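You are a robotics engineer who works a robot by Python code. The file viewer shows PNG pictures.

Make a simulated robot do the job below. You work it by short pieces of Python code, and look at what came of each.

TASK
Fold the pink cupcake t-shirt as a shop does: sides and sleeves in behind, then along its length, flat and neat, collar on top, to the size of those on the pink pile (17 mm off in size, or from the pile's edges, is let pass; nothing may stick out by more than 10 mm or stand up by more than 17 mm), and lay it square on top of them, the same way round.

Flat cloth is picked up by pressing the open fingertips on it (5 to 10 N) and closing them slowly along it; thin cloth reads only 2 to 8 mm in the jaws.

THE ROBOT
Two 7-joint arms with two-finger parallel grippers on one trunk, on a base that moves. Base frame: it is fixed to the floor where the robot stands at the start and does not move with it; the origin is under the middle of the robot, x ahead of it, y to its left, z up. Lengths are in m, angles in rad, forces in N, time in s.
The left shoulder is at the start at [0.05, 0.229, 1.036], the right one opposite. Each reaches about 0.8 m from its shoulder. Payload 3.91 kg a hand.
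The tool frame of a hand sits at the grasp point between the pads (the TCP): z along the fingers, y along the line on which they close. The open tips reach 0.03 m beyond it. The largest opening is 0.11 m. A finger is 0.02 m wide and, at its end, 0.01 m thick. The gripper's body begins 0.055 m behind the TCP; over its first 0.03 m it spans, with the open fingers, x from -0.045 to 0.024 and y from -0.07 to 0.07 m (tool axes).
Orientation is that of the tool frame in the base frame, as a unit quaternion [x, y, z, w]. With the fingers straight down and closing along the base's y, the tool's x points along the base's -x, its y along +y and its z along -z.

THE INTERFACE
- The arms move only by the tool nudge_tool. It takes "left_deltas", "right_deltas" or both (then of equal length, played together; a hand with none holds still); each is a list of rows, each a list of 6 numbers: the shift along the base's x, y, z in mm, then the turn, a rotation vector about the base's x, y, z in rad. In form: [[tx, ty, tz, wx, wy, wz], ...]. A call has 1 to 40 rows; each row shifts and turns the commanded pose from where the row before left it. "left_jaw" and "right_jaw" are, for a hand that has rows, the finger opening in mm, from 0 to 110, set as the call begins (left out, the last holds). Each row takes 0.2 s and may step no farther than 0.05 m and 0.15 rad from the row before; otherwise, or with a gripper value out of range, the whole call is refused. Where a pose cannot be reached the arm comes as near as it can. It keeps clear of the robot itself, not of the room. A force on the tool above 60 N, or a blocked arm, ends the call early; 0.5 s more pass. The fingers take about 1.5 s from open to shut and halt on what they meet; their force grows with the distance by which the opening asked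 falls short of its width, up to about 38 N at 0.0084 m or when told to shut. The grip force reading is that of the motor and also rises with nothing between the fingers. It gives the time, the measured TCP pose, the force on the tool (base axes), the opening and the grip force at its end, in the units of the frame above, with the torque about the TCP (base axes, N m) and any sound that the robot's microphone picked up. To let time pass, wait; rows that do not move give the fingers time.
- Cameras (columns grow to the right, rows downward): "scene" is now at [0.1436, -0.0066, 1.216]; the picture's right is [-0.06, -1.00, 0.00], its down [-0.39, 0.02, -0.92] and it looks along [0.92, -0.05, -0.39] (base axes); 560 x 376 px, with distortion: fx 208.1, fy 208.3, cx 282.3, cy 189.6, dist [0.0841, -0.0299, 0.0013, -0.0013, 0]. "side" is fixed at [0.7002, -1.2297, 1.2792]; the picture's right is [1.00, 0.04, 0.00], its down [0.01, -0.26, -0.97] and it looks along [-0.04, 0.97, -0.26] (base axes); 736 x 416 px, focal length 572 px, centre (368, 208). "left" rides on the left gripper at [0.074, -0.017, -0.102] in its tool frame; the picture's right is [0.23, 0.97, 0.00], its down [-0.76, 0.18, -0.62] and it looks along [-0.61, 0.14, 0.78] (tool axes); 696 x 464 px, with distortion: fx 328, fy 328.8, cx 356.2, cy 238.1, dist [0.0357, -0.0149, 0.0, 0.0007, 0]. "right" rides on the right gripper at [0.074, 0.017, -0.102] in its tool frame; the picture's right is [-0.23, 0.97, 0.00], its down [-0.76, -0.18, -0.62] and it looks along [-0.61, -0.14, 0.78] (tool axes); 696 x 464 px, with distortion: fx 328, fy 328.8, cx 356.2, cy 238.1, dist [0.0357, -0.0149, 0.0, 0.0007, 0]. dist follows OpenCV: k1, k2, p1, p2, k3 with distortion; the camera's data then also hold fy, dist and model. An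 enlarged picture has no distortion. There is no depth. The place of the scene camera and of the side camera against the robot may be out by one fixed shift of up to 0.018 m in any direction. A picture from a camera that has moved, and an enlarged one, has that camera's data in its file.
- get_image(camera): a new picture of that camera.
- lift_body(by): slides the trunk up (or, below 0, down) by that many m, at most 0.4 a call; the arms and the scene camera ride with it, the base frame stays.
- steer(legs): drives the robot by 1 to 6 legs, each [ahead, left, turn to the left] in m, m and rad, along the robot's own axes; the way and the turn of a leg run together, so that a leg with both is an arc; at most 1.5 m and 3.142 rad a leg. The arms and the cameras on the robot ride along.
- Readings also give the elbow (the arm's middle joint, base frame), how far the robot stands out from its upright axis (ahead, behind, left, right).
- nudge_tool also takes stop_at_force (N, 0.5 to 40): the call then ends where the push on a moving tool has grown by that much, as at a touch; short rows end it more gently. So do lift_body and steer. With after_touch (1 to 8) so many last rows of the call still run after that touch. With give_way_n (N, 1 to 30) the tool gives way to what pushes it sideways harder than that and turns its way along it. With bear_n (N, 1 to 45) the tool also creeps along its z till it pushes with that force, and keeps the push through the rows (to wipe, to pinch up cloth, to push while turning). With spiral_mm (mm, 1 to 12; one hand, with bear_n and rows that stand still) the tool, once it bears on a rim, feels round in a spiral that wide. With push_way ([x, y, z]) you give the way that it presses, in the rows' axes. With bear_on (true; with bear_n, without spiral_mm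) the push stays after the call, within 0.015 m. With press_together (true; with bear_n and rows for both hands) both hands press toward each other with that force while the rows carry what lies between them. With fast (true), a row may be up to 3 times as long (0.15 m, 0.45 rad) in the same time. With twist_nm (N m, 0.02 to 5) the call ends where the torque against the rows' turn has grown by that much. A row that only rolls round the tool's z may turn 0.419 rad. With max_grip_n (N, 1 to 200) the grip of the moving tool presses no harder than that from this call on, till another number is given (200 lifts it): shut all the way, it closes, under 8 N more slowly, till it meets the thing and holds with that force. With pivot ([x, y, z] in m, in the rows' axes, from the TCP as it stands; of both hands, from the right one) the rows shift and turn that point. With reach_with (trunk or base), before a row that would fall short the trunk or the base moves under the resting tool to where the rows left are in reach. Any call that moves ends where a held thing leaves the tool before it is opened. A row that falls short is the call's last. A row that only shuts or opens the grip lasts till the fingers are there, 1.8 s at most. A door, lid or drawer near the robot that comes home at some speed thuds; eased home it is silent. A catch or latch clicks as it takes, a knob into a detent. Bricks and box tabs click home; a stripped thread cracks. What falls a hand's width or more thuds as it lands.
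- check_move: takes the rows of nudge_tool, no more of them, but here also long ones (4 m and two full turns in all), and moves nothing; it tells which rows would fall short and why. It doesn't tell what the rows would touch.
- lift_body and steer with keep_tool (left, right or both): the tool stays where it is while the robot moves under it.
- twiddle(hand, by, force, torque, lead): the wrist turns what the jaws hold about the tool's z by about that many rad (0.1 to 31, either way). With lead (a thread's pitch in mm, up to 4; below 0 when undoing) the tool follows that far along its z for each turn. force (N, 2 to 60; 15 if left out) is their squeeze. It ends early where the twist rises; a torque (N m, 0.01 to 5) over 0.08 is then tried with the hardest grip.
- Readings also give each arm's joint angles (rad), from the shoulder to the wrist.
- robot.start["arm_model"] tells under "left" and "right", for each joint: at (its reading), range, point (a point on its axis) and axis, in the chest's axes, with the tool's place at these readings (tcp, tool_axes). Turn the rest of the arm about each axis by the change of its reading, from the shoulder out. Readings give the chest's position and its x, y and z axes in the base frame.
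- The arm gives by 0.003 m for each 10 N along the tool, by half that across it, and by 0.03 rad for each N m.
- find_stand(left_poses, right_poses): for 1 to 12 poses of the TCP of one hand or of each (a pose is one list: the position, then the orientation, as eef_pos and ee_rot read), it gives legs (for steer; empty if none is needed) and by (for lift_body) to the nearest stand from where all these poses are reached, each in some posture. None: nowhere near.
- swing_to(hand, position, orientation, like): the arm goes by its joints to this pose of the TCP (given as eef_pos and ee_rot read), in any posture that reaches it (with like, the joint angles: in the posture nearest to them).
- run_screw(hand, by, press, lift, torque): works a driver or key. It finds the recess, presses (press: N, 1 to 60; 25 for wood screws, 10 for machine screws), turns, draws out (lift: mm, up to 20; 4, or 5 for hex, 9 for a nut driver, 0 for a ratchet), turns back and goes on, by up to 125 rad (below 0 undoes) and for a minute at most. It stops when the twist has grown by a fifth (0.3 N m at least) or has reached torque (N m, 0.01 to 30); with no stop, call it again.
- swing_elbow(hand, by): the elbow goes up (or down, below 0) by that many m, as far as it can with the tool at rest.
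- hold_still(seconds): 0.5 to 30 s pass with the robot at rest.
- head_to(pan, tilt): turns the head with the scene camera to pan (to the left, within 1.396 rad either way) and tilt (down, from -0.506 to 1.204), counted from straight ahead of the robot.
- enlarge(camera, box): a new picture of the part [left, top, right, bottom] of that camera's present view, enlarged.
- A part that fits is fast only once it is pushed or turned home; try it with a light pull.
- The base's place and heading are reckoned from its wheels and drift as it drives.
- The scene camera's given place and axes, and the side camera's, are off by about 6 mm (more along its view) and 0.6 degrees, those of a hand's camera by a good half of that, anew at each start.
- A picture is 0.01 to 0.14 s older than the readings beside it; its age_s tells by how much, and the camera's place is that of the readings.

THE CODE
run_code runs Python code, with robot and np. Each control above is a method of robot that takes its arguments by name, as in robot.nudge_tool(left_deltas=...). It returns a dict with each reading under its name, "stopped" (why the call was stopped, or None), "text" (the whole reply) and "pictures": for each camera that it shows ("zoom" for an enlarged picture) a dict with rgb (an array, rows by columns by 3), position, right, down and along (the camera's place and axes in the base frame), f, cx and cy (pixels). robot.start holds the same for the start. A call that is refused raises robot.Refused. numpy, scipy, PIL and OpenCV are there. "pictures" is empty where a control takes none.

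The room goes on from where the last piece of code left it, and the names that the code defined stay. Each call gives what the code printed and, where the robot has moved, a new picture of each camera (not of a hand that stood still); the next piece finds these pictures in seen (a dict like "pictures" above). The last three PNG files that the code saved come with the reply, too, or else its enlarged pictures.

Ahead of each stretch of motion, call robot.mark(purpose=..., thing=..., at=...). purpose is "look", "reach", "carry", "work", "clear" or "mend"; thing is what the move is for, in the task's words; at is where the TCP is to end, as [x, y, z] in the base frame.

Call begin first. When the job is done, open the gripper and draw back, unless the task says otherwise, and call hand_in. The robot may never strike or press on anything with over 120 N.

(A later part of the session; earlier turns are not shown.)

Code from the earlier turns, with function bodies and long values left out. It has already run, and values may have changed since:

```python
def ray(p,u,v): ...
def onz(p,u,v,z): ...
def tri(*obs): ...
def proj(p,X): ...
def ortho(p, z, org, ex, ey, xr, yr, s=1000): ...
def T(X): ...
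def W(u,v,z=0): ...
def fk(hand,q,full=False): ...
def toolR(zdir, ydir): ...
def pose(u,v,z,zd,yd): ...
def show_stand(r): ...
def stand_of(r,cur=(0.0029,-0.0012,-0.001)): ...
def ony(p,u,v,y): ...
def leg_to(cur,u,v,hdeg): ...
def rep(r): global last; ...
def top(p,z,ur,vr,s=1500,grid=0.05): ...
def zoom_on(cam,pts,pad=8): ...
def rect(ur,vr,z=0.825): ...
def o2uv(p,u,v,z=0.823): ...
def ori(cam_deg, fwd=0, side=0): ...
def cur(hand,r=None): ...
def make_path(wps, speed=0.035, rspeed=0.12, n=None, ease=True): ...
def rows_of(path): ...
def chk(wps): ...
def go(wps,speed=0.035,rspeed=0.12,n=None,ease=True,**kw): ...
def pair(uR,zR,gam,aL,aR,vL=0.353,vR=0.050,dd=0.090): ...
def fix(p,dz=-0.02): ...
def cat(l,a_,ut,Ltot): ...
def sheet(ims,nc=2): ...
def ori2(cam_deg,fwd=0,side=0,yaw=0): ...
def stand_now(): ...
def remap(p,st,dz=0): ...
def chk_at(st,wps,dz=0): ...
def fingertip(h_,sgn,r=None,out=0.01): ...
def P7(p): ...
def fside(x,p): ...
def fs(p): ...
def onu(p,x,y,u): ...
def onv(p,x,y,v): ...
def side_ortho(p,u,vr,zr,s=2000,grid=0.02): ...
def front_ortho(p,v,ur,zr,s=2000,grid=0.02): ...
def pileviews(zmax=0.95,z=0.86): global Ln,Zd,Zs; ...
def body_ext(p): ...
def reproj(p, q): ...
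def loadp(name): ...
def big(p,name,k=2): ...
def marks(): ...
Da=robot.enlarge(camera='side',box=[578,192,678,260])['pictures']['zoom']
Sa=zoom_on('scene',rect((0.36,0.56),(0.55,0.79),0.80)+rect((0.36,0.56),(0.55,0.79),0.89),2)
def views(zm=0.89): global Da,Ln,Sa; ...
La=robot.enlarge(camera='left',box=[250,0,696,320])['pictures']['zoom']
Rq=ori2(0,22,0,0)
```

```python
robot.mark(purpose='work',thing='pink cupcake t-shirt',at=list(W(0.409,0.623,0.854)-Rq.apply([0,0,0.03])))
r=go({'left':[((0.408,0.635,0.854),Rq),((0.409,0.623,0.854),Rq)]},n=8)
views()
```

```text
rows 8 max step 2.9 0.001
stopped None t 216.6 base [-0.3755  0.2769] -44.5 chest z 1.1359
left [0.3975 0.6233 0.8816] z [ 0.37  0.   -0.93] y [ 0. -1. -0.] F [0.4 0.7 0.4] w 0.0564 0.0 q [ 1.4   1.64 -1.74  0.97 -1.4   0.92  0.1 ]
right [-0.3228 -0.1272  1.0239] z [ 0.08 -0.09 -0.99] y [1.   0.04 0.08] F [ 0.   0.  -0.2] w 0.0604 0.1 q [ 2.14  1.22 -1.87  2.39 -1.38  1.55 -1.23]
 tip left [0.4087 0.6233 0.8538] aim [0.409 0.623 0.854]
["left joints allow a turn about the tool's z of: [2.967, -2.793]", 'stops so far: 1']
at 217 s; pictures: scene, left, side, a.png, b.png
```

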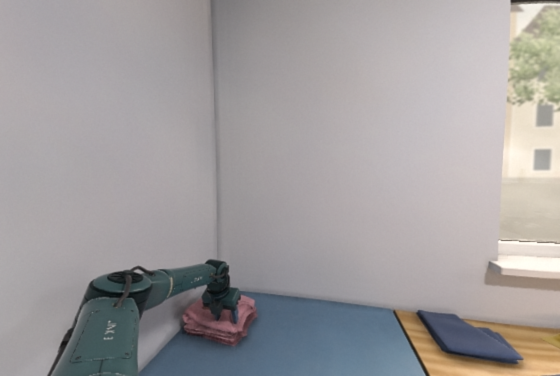

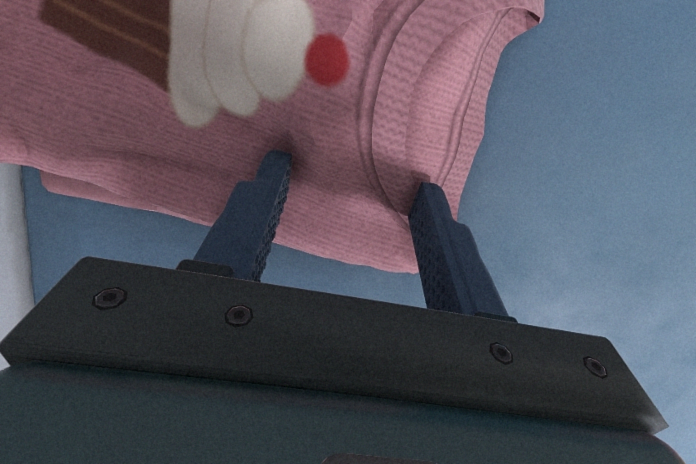

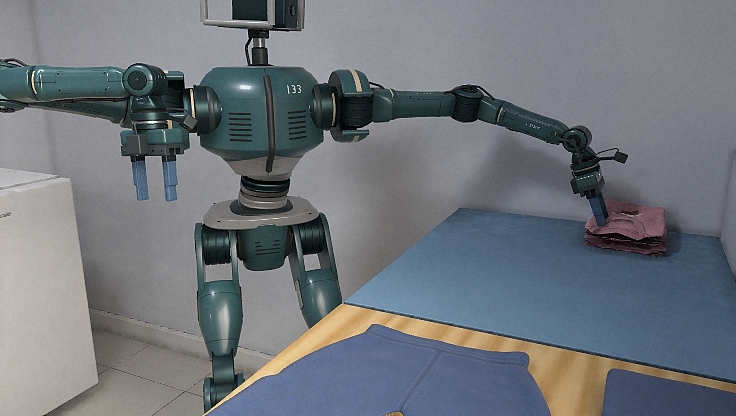

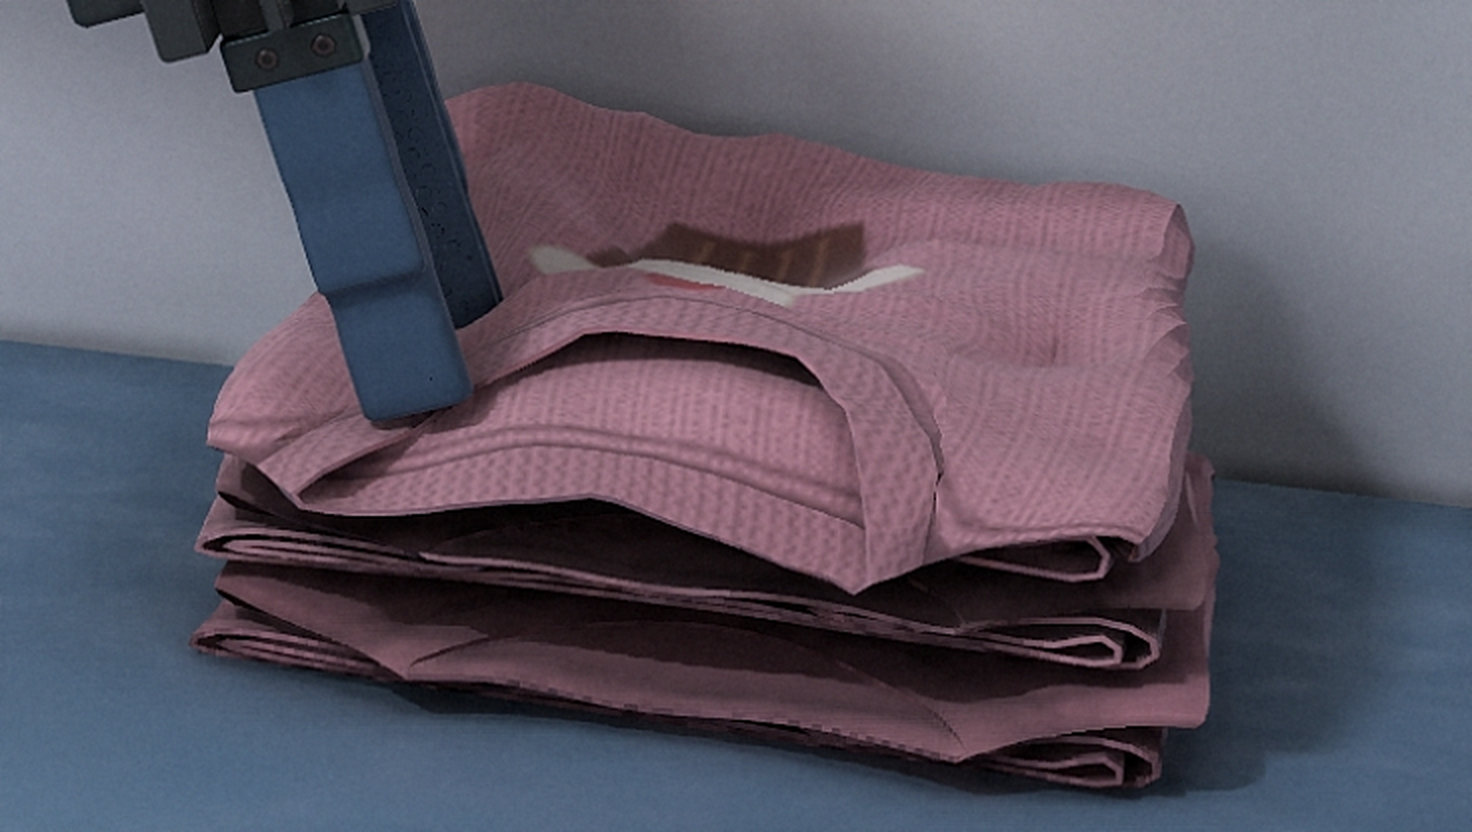

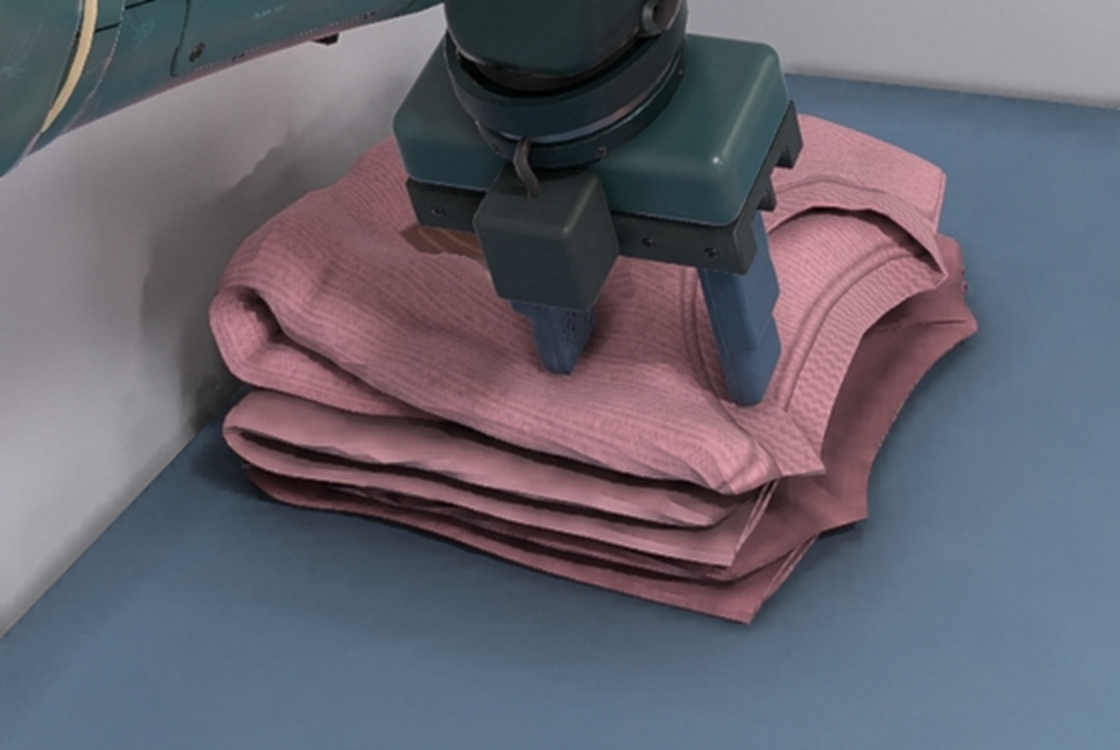

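```python
Rp=ori2(0,24,28,2)
print(body_ext(((0.424,0.768,0.85),Rp)))
wp=[((0.409,0.622,0.885),Rq),((0.412,0.67,0.915),ori2(0,23,10,1)),((0.422,0.755,0.915),ori2(0,24,26,2)),((0.424,0.768,0.895),Rp)]
r=chk({'left':[cur('left')]+wp+[((0.424,0.768,0.845),Rp)]})
robot.mark(purpose='reach',thing='pink cupcake t-shirt',at=list(W(0.424,0.768,0.895)-Rp.apply([0,0,0.03])))
r=go({'left':wp[:1]},n=3,ease=False)
r=go({'left':wp[1:]},speed=0.02,rspeed=0.08,left_jaw=4)
views();Da2,Sa2=Da,Sa
```

```text
(np.float64(0.7998), np.float64(0.8745))
every row is in reach
rows 3 max step 10.4 0.0
stopped None t 217.7 base [-0.3755  0.2769] -44.5 chest z 1.1359
left [0.3976 0.6217 0.913 ] z [ 0.38 -0.   -0.93] y [-0. -1.  0.] F [0.3 0.5 0. ] w 0.0564 0.1 q [ 1.44  1.66 -1.64  1.   -1.49  1.03  0.12]
right [-0.3228 -0.1272  1.0239] z [ 0.08 -0.09 -0.99] y [1.   0.04 0.08] F [-0.2  0.  -0.2] w 0.0604 0.0 q [ 2.14  1.22 -1.87  2.39 -1.38  1.55 -1.23]
 tip left [0.4089 0.6217 0.8852] aim [0.409 0.622 0.885]
["left joints allow a turn about the tool's z of: [2.967, -2.793]", 'stops so far: 1']
rows 11 max step 18.5 0.06
stopped None t 220.5 base [-0.3755  0.2769] -44.5 chest z 1.1359
left [0.4129 0.7554 0.919 ] z [ 0.38  0.44 -0.81] y [ 0.03 -0.88 -0.47] F [0.3 0.2 0.1] w 0.004 0.0 q [ 1.29  1.57 -1.62  0.67 -1.81  0.93  0.  ]
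right [-0.3229 -0.1273  1.0239] z [ 0.08 -0.09 -0.99] y [1.   0.04 0.08] F [-0.2  0.1  0. ] w 0.0604 0.0 q [ 2.14  1.22 -1.87  2.39 -1.38  1.55 -1.23]
 tip left [0.4245 0.7686 0.8947] aim [0.424 0.768 0.895]
["left joints allow a turn about the tool's z of: [2.967, -2.967]", 'stops so far: 1']
at 220 s; pictures: scene, left, side, a.png, b.png
```

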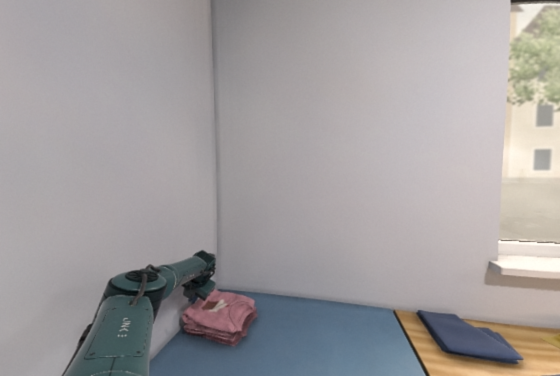

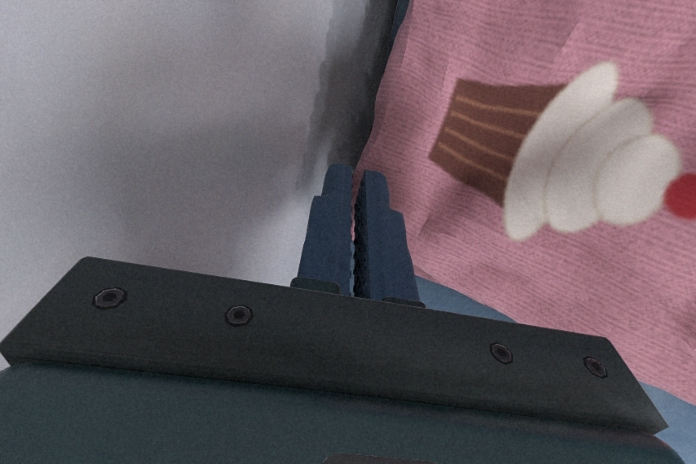

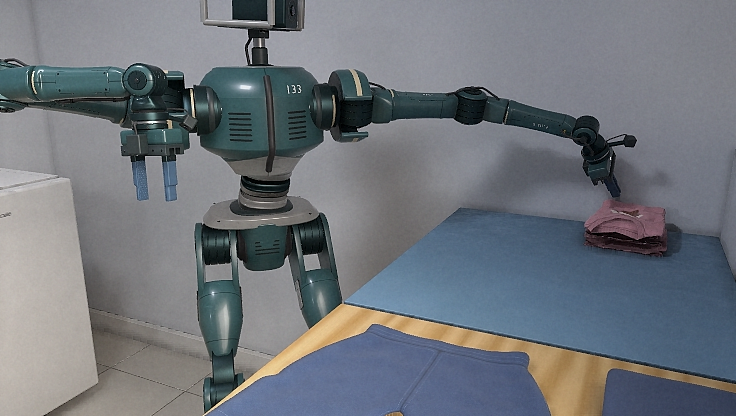

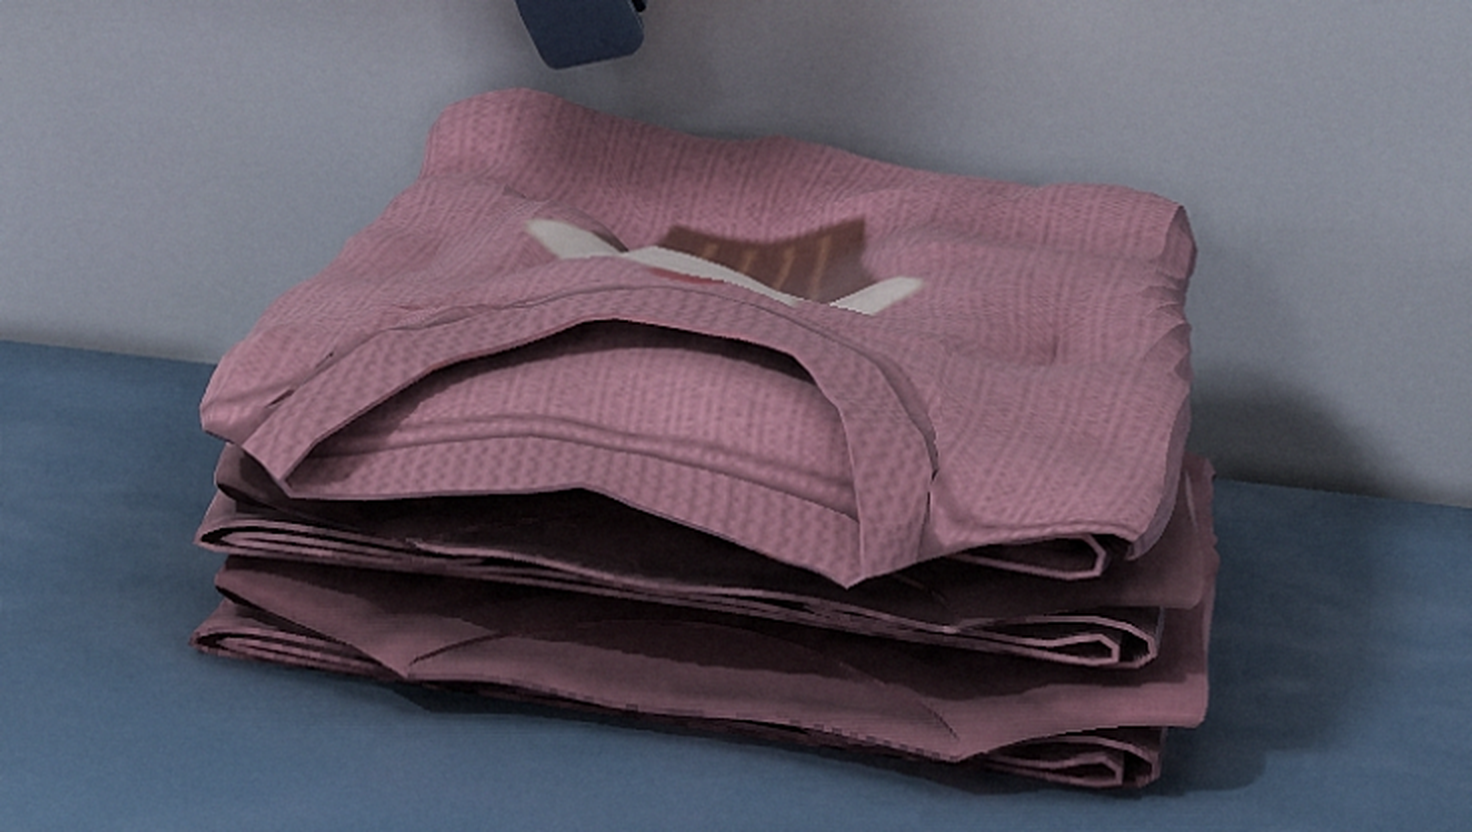

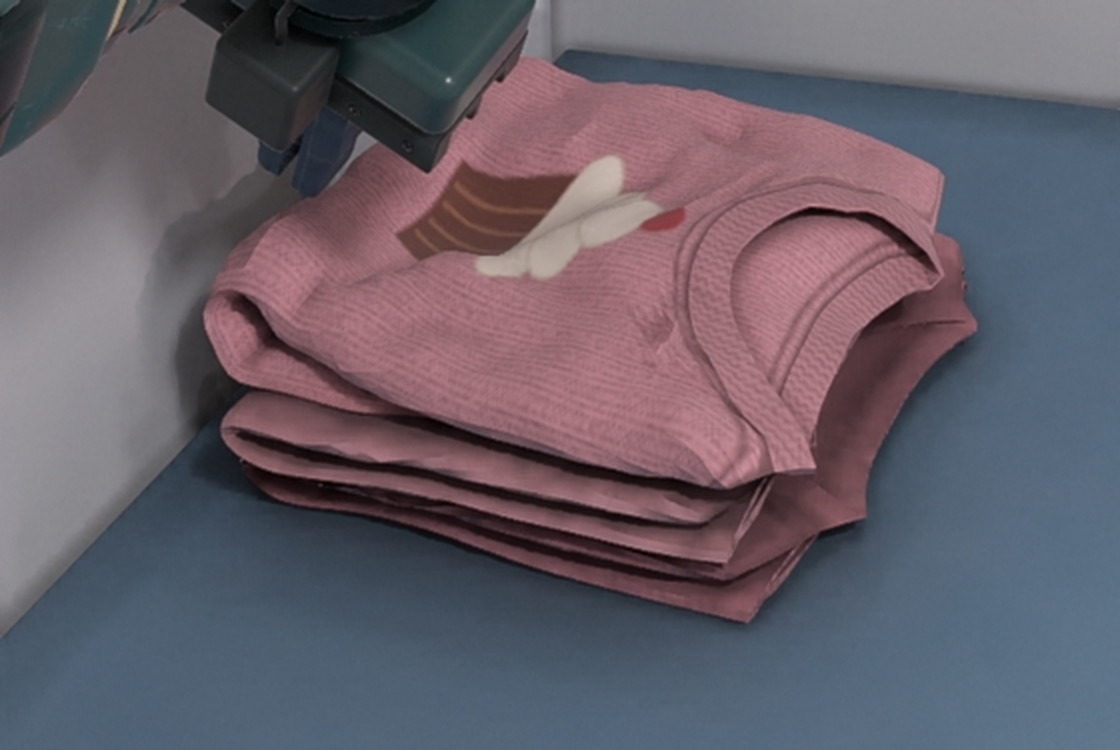

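```python
robot.mark(purpose='work',thing='pink cupcake t-shirt',at=list(W(0.412,0.763,0.85)-Rp.apply([0,0,0.03])))
r=go({'left':[((0.420,0.767,0.872),Rp),((0.412,0.763,0.851),Rp)]},n=9)
views()
```

```text
rows 9 max step 6.5 0.002
stopped None t 222.5 base [-0.3755  0.2769] -44.5 chest z 1.1359
left [0.3997 0.7498 0.875 ] z [ 0.39  0.44 -0.81] y [ 0.03 -0.88 -0.47] F [0.6 0.4 0.6] w 0.004 0.0 q [ 1.17  1.58 -1.71  0.77 -1.75  0.8   0.15]
right [-0.3229 -0.1273  1.0239] z [ 0.08 -0.09 -0.99] y [1.   0.04 0.08] F [-0.2 -0.1 -0.1] w 0.0604 0.0 q [ 2.14  1.22 -1.87  2.39 -1.38  1.55 -1.23]
 tip left [0.4115 0.7631 0.8508] aim [0.412 0.763 0.851]
["left joints allow a turn about the tool's z of: [3.142, -2.793]", 'stops so far: 1']
at 223 s; pictures: scene, left, side, a.png, b.png
```

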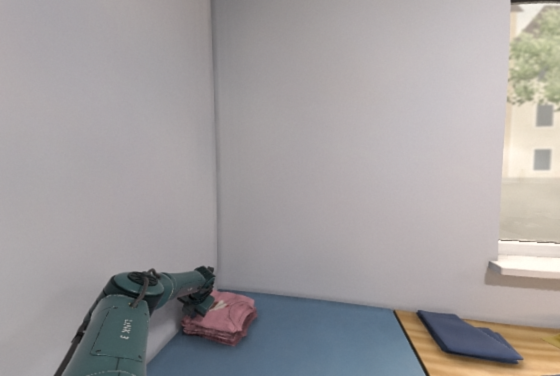

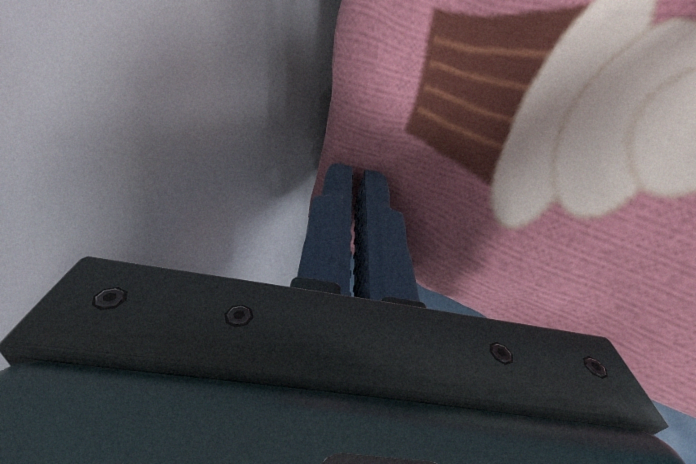

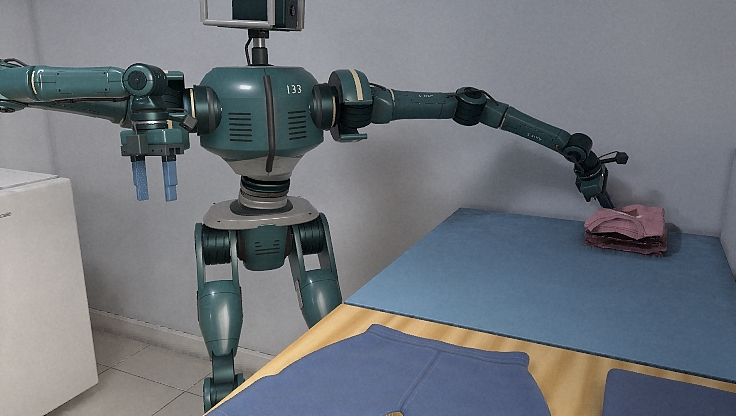

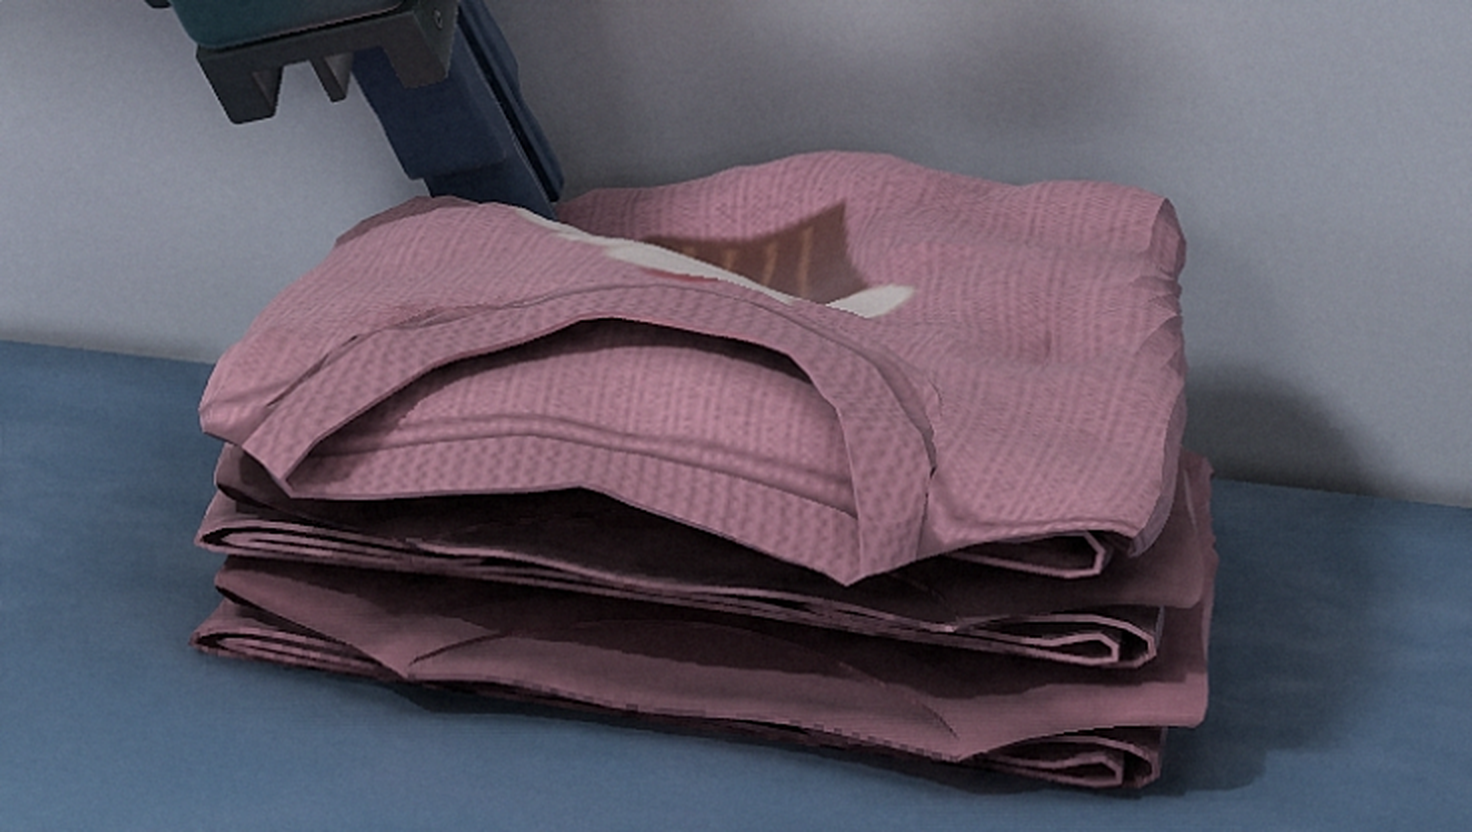

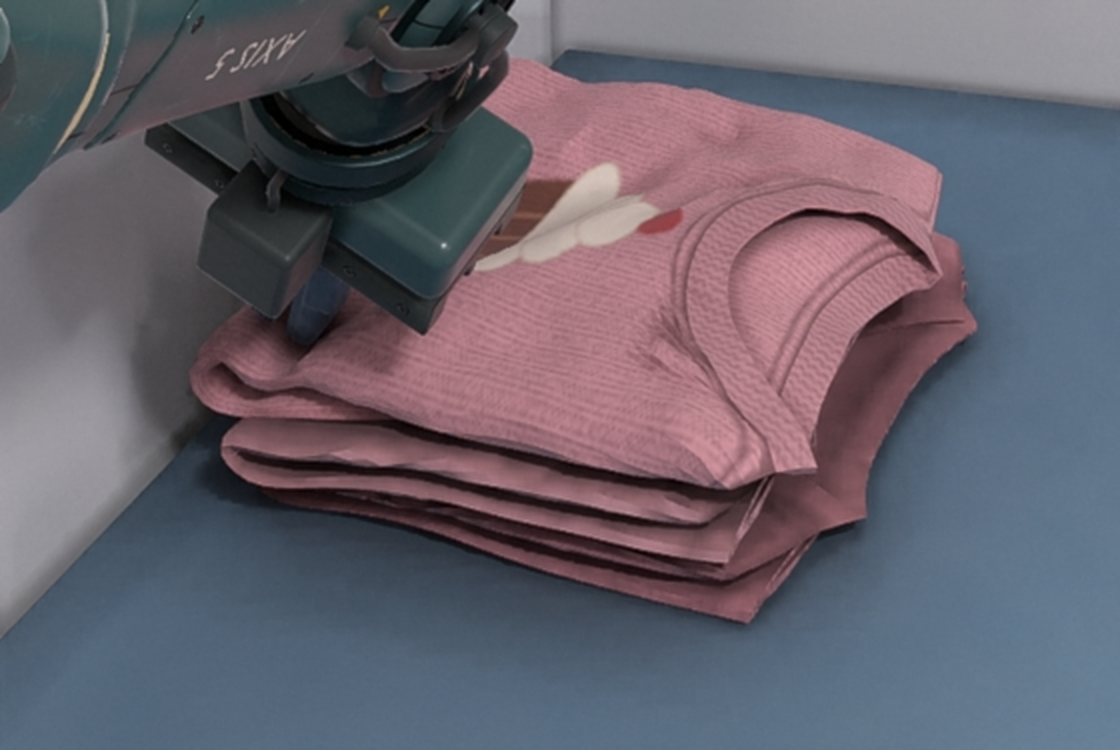

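```python
robot.mark(purpose='work',thing='pink cupcake t-shirt',at=list(W(0.405,0.755,0.848)-Rp.apply([0,0,0.03])))
r=go({'left':[((0.405,0.755,0.848),Rp)]},n=6)
Sm=zoom_on('scene',rect((0.36,0.56),(0.55,0.79),0.80)+rect((0.36,0.56),(0.55,0.79),0.89),2)
Rv=ori2(0,28,18,2)
robot.mark(purpose='clear',thing='pink cupcake t-shirt',at=list(W(0.405,0.725,0.93)-Rv.apply([0,0,0.03])))
r=go({'left':[((0.403,0.754,0.868),Rp),((0.402,0.750,0.895),ori2(0,25,26,2)),((0.405,0.725,0.93),Rv)]},speed=0.012)
views();big(Sm,'c.png')
```

```text
rows 6 max step 2.6 0.001
stopped None t 223.9 base [-0.3755  0.2769] -44.5 chest z 1.1359
left [0.3936 0.7409 0.8722] z [ 0.4   0.45 -0.8 ] y [ 0.03 -0.88 -0.48] F [0.7 0.6 0.7] w 0.0039 0.1 q [ 1.16  1.62 -1.7   0.87 -1.82  0.81  0.23]
right [-0.3229 -0.1273  1.0239] z [ 0.08 -0.09 -0.99] y [1.   0.04 0.08] F [-0.2  0.1 -0.1] w 0.0604 0.0 q [ 2.14  1.22 -1.87  2.39 -1.38  1.55 -1.23]
 tip left [0.4054 0.7542 0.8481] aim [0.405 0.755 0.848]
["left joints allow a turn about the tool's z of: [3.142, -2.793]", 'stops so far: 1']
rows 10 max step 11.5 0.039
stopped None t 226.3 base [-0.3755  0.2769] -44.5 chest z 1.1359
left [0.3914 0.7165 0.9554] z [ 0.45  0.29 -0.84] y [ 0.03 -0.95 -0.31] F [0.5 0.4 0. ] w 0.004 0.0 q [ 1.27  1.77 -1.46  1.03 -1.8   0.99  0.12]
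right [-0.3229 -0.1273  1.0239] z [ 0.08 -0.09 -0.99] y [1.   0.04 0.08] F [-0.1  0.1 -0.1] w 0.0604 0.1 q [ 2.14  1.21 -1.87  2.39 -1.38  1.55 -1.23]
 tip left [0.405  0.7252 0.9301] aim [0.405 0.725 0.93 ]
["left joints allow a turn about the tool's z of: [3.142, -2.793]", 'stops so far: 1']
at 226 s; pictures: scene, left, side, a.png, b.png, c.png
```

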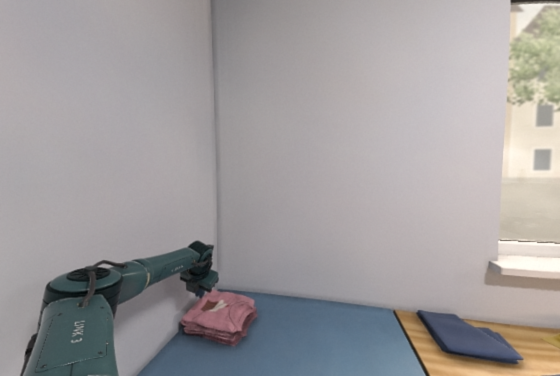

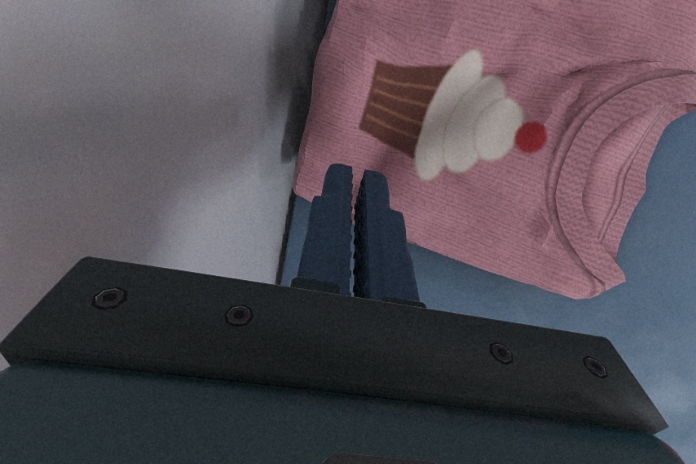

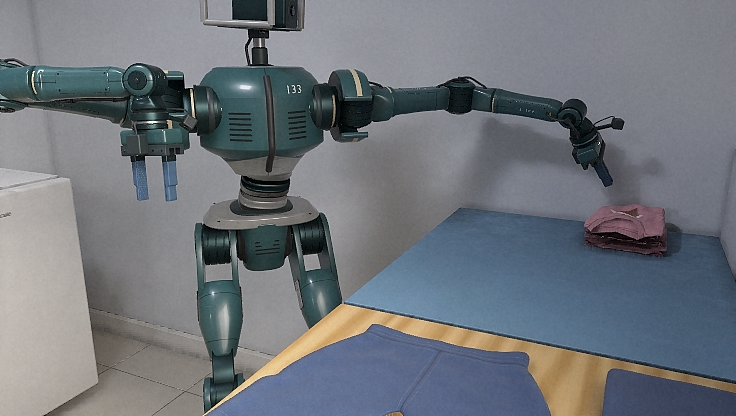

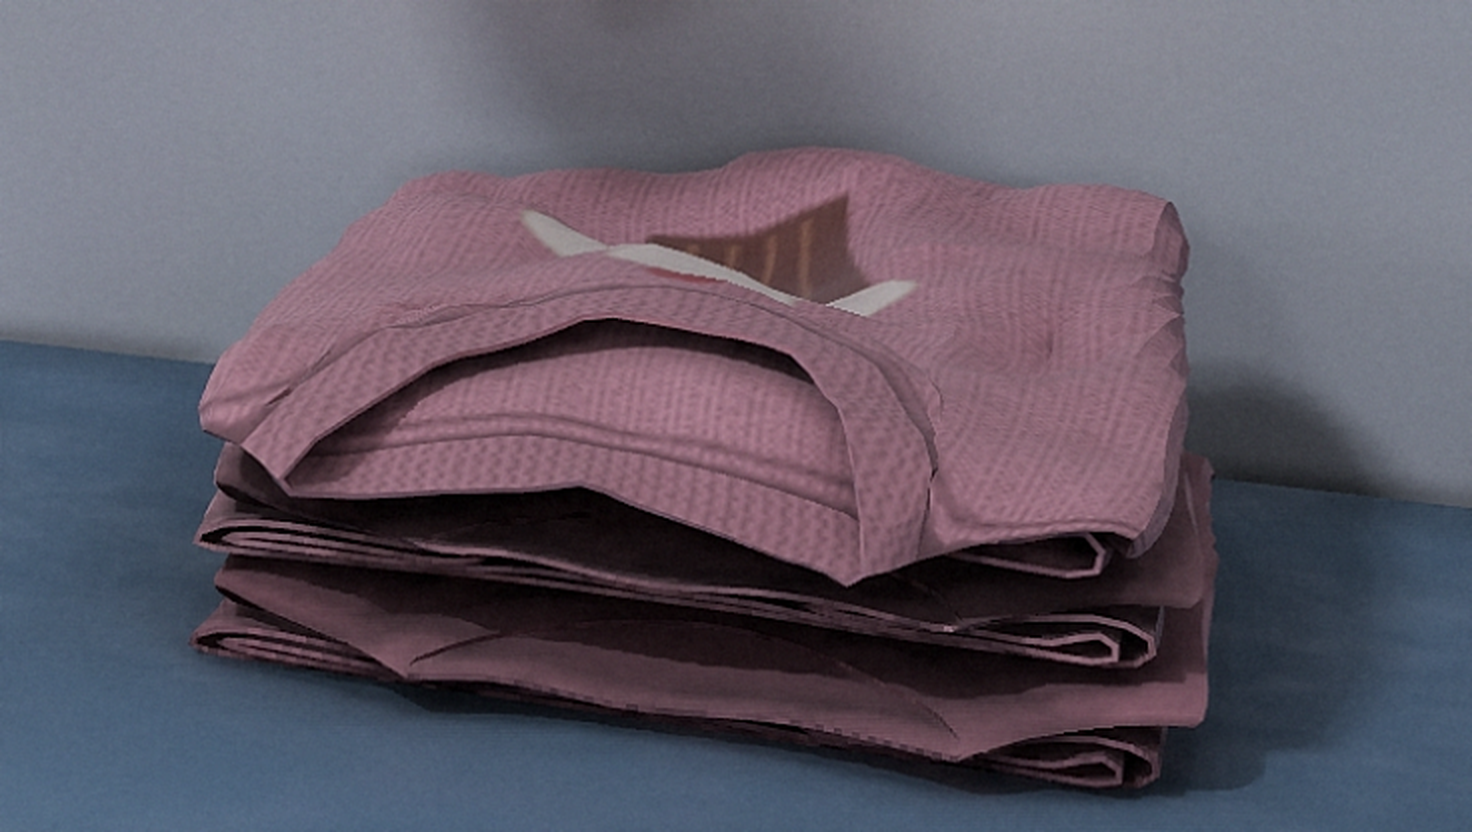

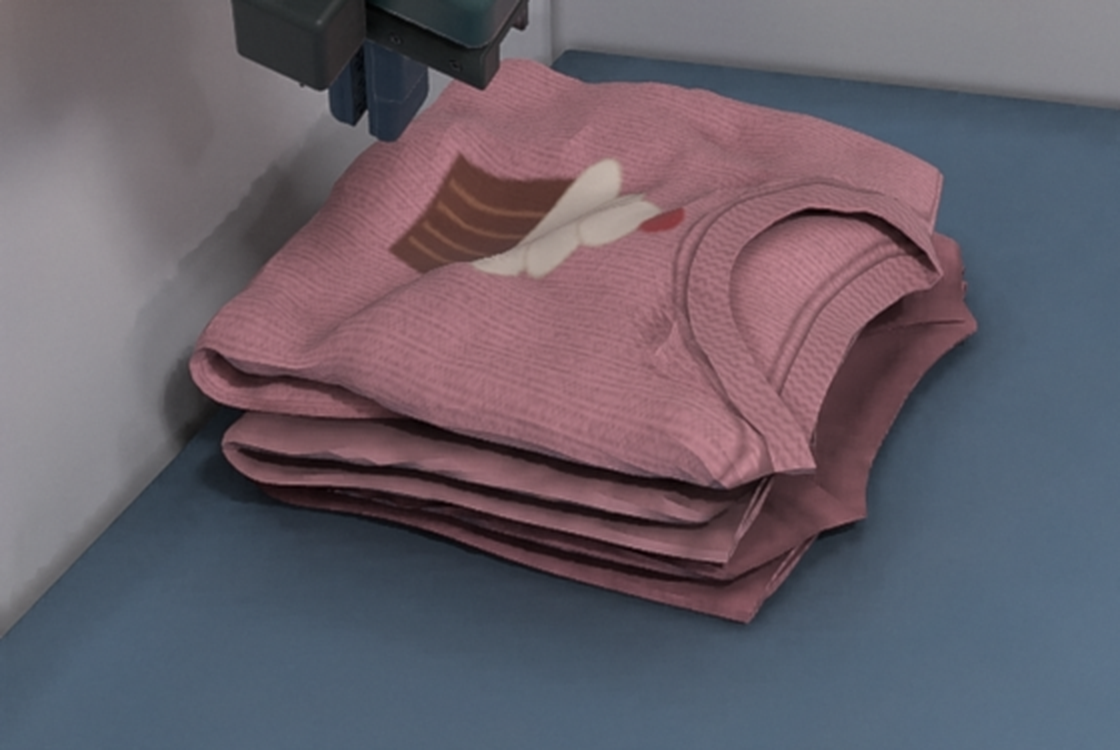

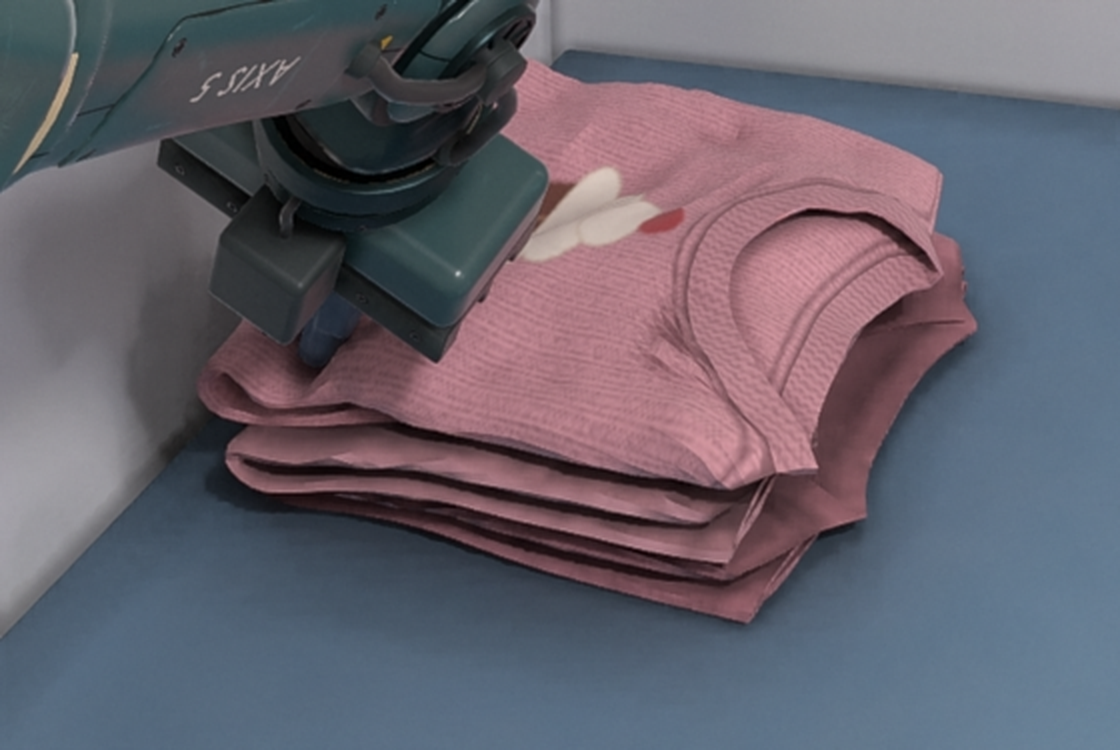

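```python
La=robot.enlarge(camera='left',box=[250,0,696,320])['pictures']['zoom']
top(La,0.86,(0.33,0.59),(0.52,0.82),s=3500,grid=0.02).save('a.png')
S=fix(Sa);D=fs(Da)
for nm,a,b in (('far tip',(941,276),(850,586)),('near tip',(815,470),(290,490)),('near shoulder',(720,487),(201,420)),('far shoulder',(942,178),(1140,535)),('foot far',(461,152),(848,195)),('foot near',(388,249),(645,238)),('cream far',(612,159),(916,284)),('cream near',(472,265),(522,212)),('cherry',(662,220),(682,275)),('neck apex',(790,215),(610,318)),('low near hem',(750,622),(190,642)),('low far tip',(976,325),(960,758))):
    x,e=tri((S,a[0]/2,a[1]/2),(D,b[0]/2,b[1]/2));print(nm,np.round(T(x),4),np.round(e,4))
sheet([front_ortho(D,v,(0.34,0.58),(0.82,0.90),s=4000,grid=0.01) for v in (0.63,0.71,0.76)],1).save('b.png')
sheet([side_ortho(S,u,(0.54,0.82),(0.79,0.90),s=4000,grid=0.01) for u in (0.378,)],1).save('c.png')
```

```text
far tip [0.4936 0.5561 0.8404] [0.0003 0.0003]
near tip [0.3883 0.5595 0.8439] [0.0018 0.0018]
near shoulder [0.3682 0.5822 0.8497] [0.0022 0.0022]
far shoulder [0.5424 0.5737 0.8501] [0.0032 0.0032]
foot far [0.4844 0.7425 0.8718] [0.0035 0.0035]
foot near [0.445  0.7475 0.8568] [0.0028 0.0028]
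cream far [0.4993 0.6888 0.8671] [0.0031 0.0031]
cream near [0.4209 0.699  0.872 ] [0.0025 0.0025]
cherry [0.4547 0.6455 0.8751] [0.0026 0.0026]
neck apex [0.4456 0.5928 0.8829] [0.003 0.003]
low near hem [0.3713 0.5741 0.8046] [0.0016 0.0016]
low far tip [0.5164 0.551  0.8091] [0.001 0.001]
at 226 s; pictures: a.png, b.png, c.png
```

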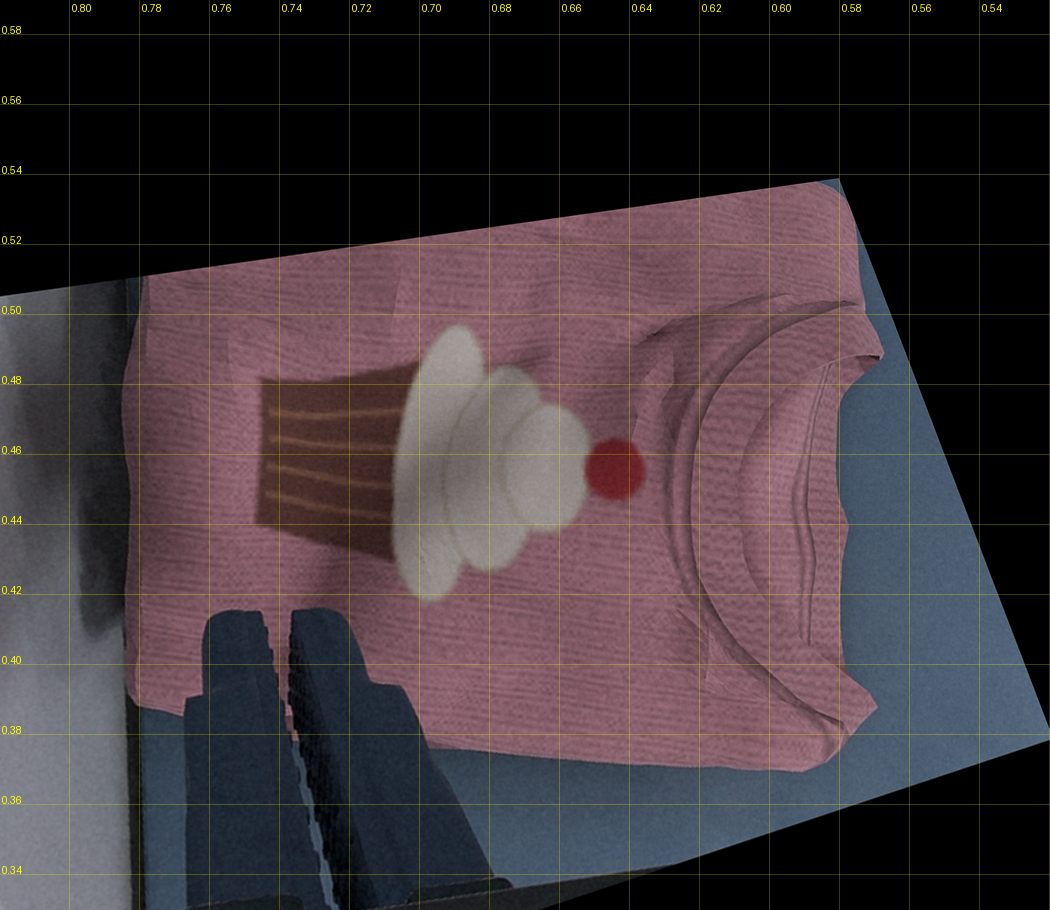

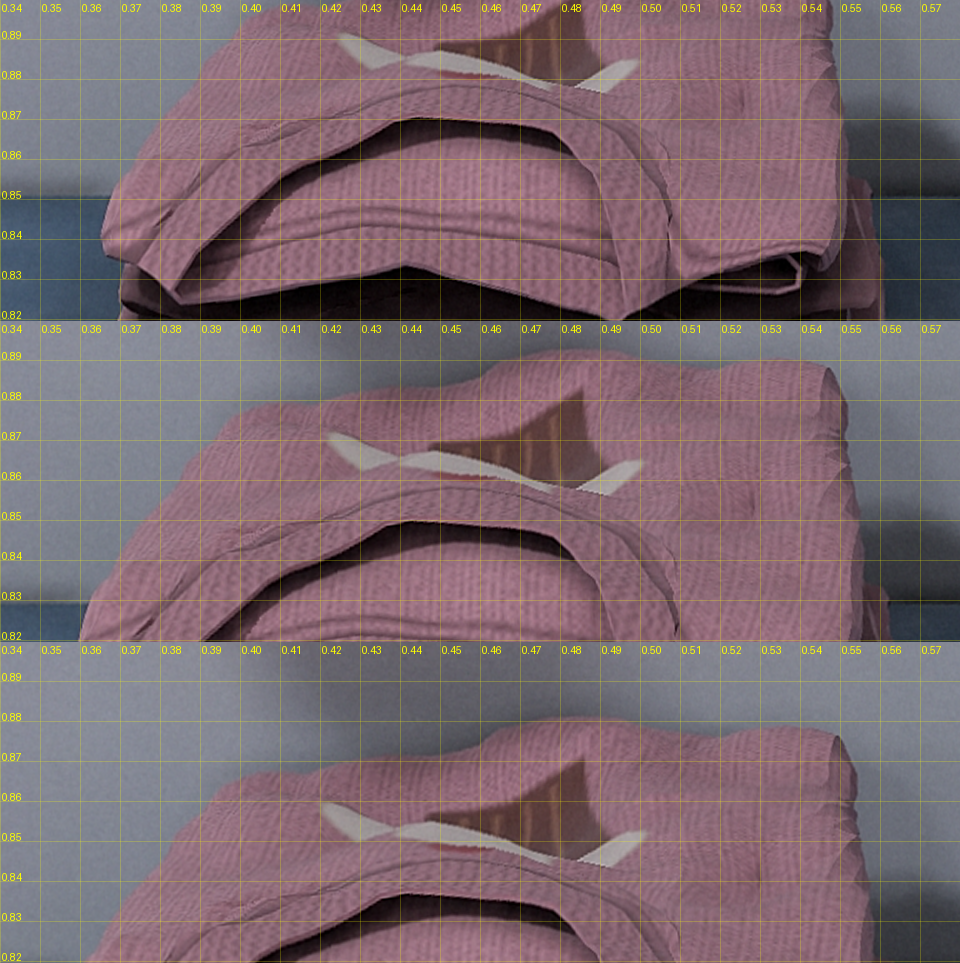

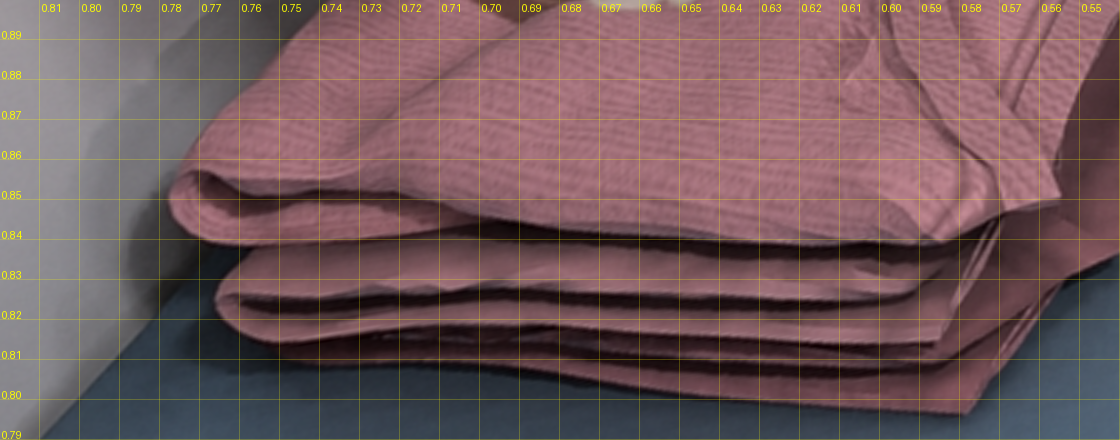

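```python
for al,sd,yw in ((48,0,37),(52,0,35),(50,10,28),(55,0,32),(55,5,30)):
    Rr=ori2(0,al,sd,yw);print(al,sd,yw,body_ext(((0.540,0.767,0.85),Rr)))
    r=chk({'left':[cur('left'),((0.50,0.74,0.92),Rr),((0.542,0.768,0.895),Rr),((0.536,0.76,0.85),Rr)]})
```

```text
48 0 37 (np.float64(0.7986), np.float64(0.8794))
left hand would fall short: row 2, 3 (row 2: the arm is stretched; short by 0.047 m and 0.0 rad; no clear posture reaches the last pose from here; it does with the base 0.071 m ahead and 0.071 to the left; with reach_with the robot looks for a place from which the rows are in reach)
52 0 35 (np.float64(0.7984), np.float64(0.8722))
left hand would fall short: row 2, 3 (row 2: the arm is stretched; short by 0.038 m and 0.0 rad; no clear posture reaches the last pose from here; it does with the base 0.071 m ahead and 0.071 to the left; with reach_with the robot looks for a place from which the rows are in reach)
50 10 28 (np.float64(0.7972), np.float64(0.8713))
left hand would fall short: row 2, 3 (row 2: the arm is stretched; short by 0.041 m and 0.0 rad; no clear posture reaches the last pose from here; it does with the base 0.071 m ahead and 0.071 to the left; with reach_with the robot looks for a place from which the rows are in reach)
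55 0 32 (np.float64(0.8008), np.float64(0.8668))
left hand would fall short: row 2, 3 (row 2: the arm is stretched; short by 0.031 m and 0.0 rad; no clear posture reaches the last pose from here; it does with the base 0.071 m ahead and 0.071 to the left; with reach_with the robot looks for a place from which the rows are in reach)
55 5 30 (np.float64(0.7982), np.float64(0.8648))
left hand would fall short: row 2, 3 (row 2: the arm is stretched; short by 0.032 m and 0.0 rad; no clear posture reaches the last pose from here; it does with the base 0.071 m ahead and 0.071 to the left; with reach_with the robot looks for a place from which the rows are in reach)
at 226 s; pictures: scene, side
```

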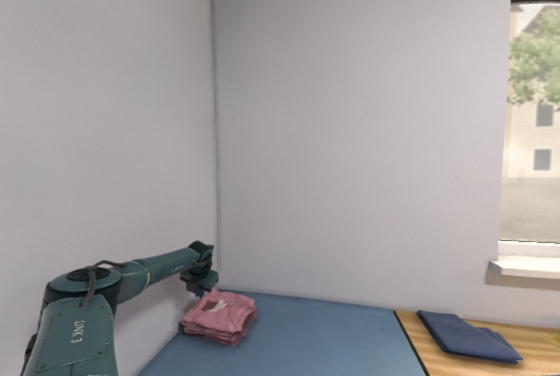

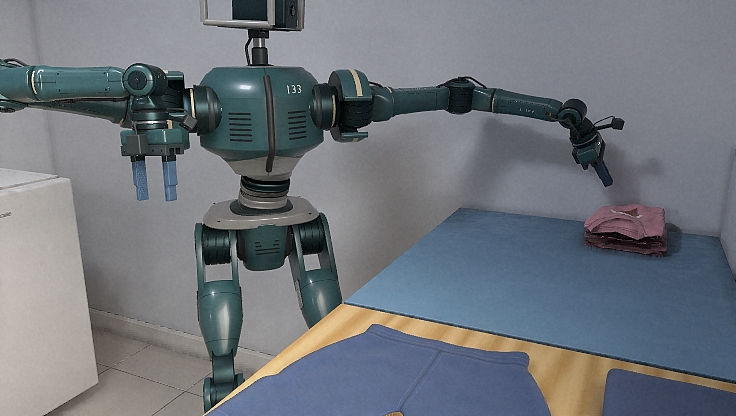

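```python
print(last['stands out'])
for dz in (0.10,0.14):
  for al,sd,yw in ((52,0,35),(56,0,33)):
    for uu in (0.522,0.530):
        Rr=ori2(0,al,sd,yw);print(dz,al,sd,yw,uu,body_ext(((uu,0.765,0.85),Rr)),end=' ')
        r=robot.check_move(left_deltas=[list(map(float,np.r_[(W(*b[0])-b[1].apply([0,0,0.03])-W(*a[0])+a[1].apply([0,0,0.03]))*1000,(b[1]*a[1].inv()).as_rotvec()])) for a,b in zip([cur('left'),((0.49,0.74,0.92+dz),Rr),((uu+0.004,0.768,0.89+dz),Rr)],[((0.49,0.74,0.92+dz),Rr),((uu+0.004,0.768,0.89+dz),Rr),((uu,0.761,0.85+dz),Rr)])])
        print(r['text'][:110])
```

```text
[0.37, 0.3, 0.88, 0.58]
0.1 52 0 35 0.522 (np.float64(0.7964), np.float64(0.8722)) left hand would fall short: row 2, 3 (row 2: the arm is stretched; short by 0.014 m and 0.0 rad; no clear post
0.1 52 0 35 0.53 (np.float64(0.7964), np.float64(0.8722)) left hand would fall short: row 2, 3 (row 2: the arm is stretched; short by 0.022 m and 0.0 rad; no clear post
0.1 56 0 33 0.522 (np.float64(0.7966), np.float64(0.865)) every row is in reach
0.1 56 0 33 0.53 (np.float64(0.7966), np.float64(0.865)) left hand would fall short: row 2, 3 (row 2: the arm is stretched; short by 0.011 m and 0.0 rad; no clear post
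0.14 52 0 35 0.522 (np.float64(0.7964), np.float64(0.8722)) left hand would fall short: row 2, 3 (row 2: the arm is stretched; short by 0.016 m and 0.0 rad; no clear post
0.14 52 0 35 0.53 (np.float64(0.7964), np.float64(0.8722)) left hand would fall short: row 2, 3 (row 2: the arm is stretched; short by 0.024 m and 0.0 rad; no clear post
0.14 56 0 33 0.522 (np.float64(0.7966), np.float64(0.865)) every row is in reach
0.14 56 0 33 0.53 (np.float64(0.7966), np.float64(0.865)) left hand would fall short: row 2, 3 (row 2: the arm is stretched; short by 0.011 m and 0.0 rad; no clear post
at 226 s; pictures: scene, side
```

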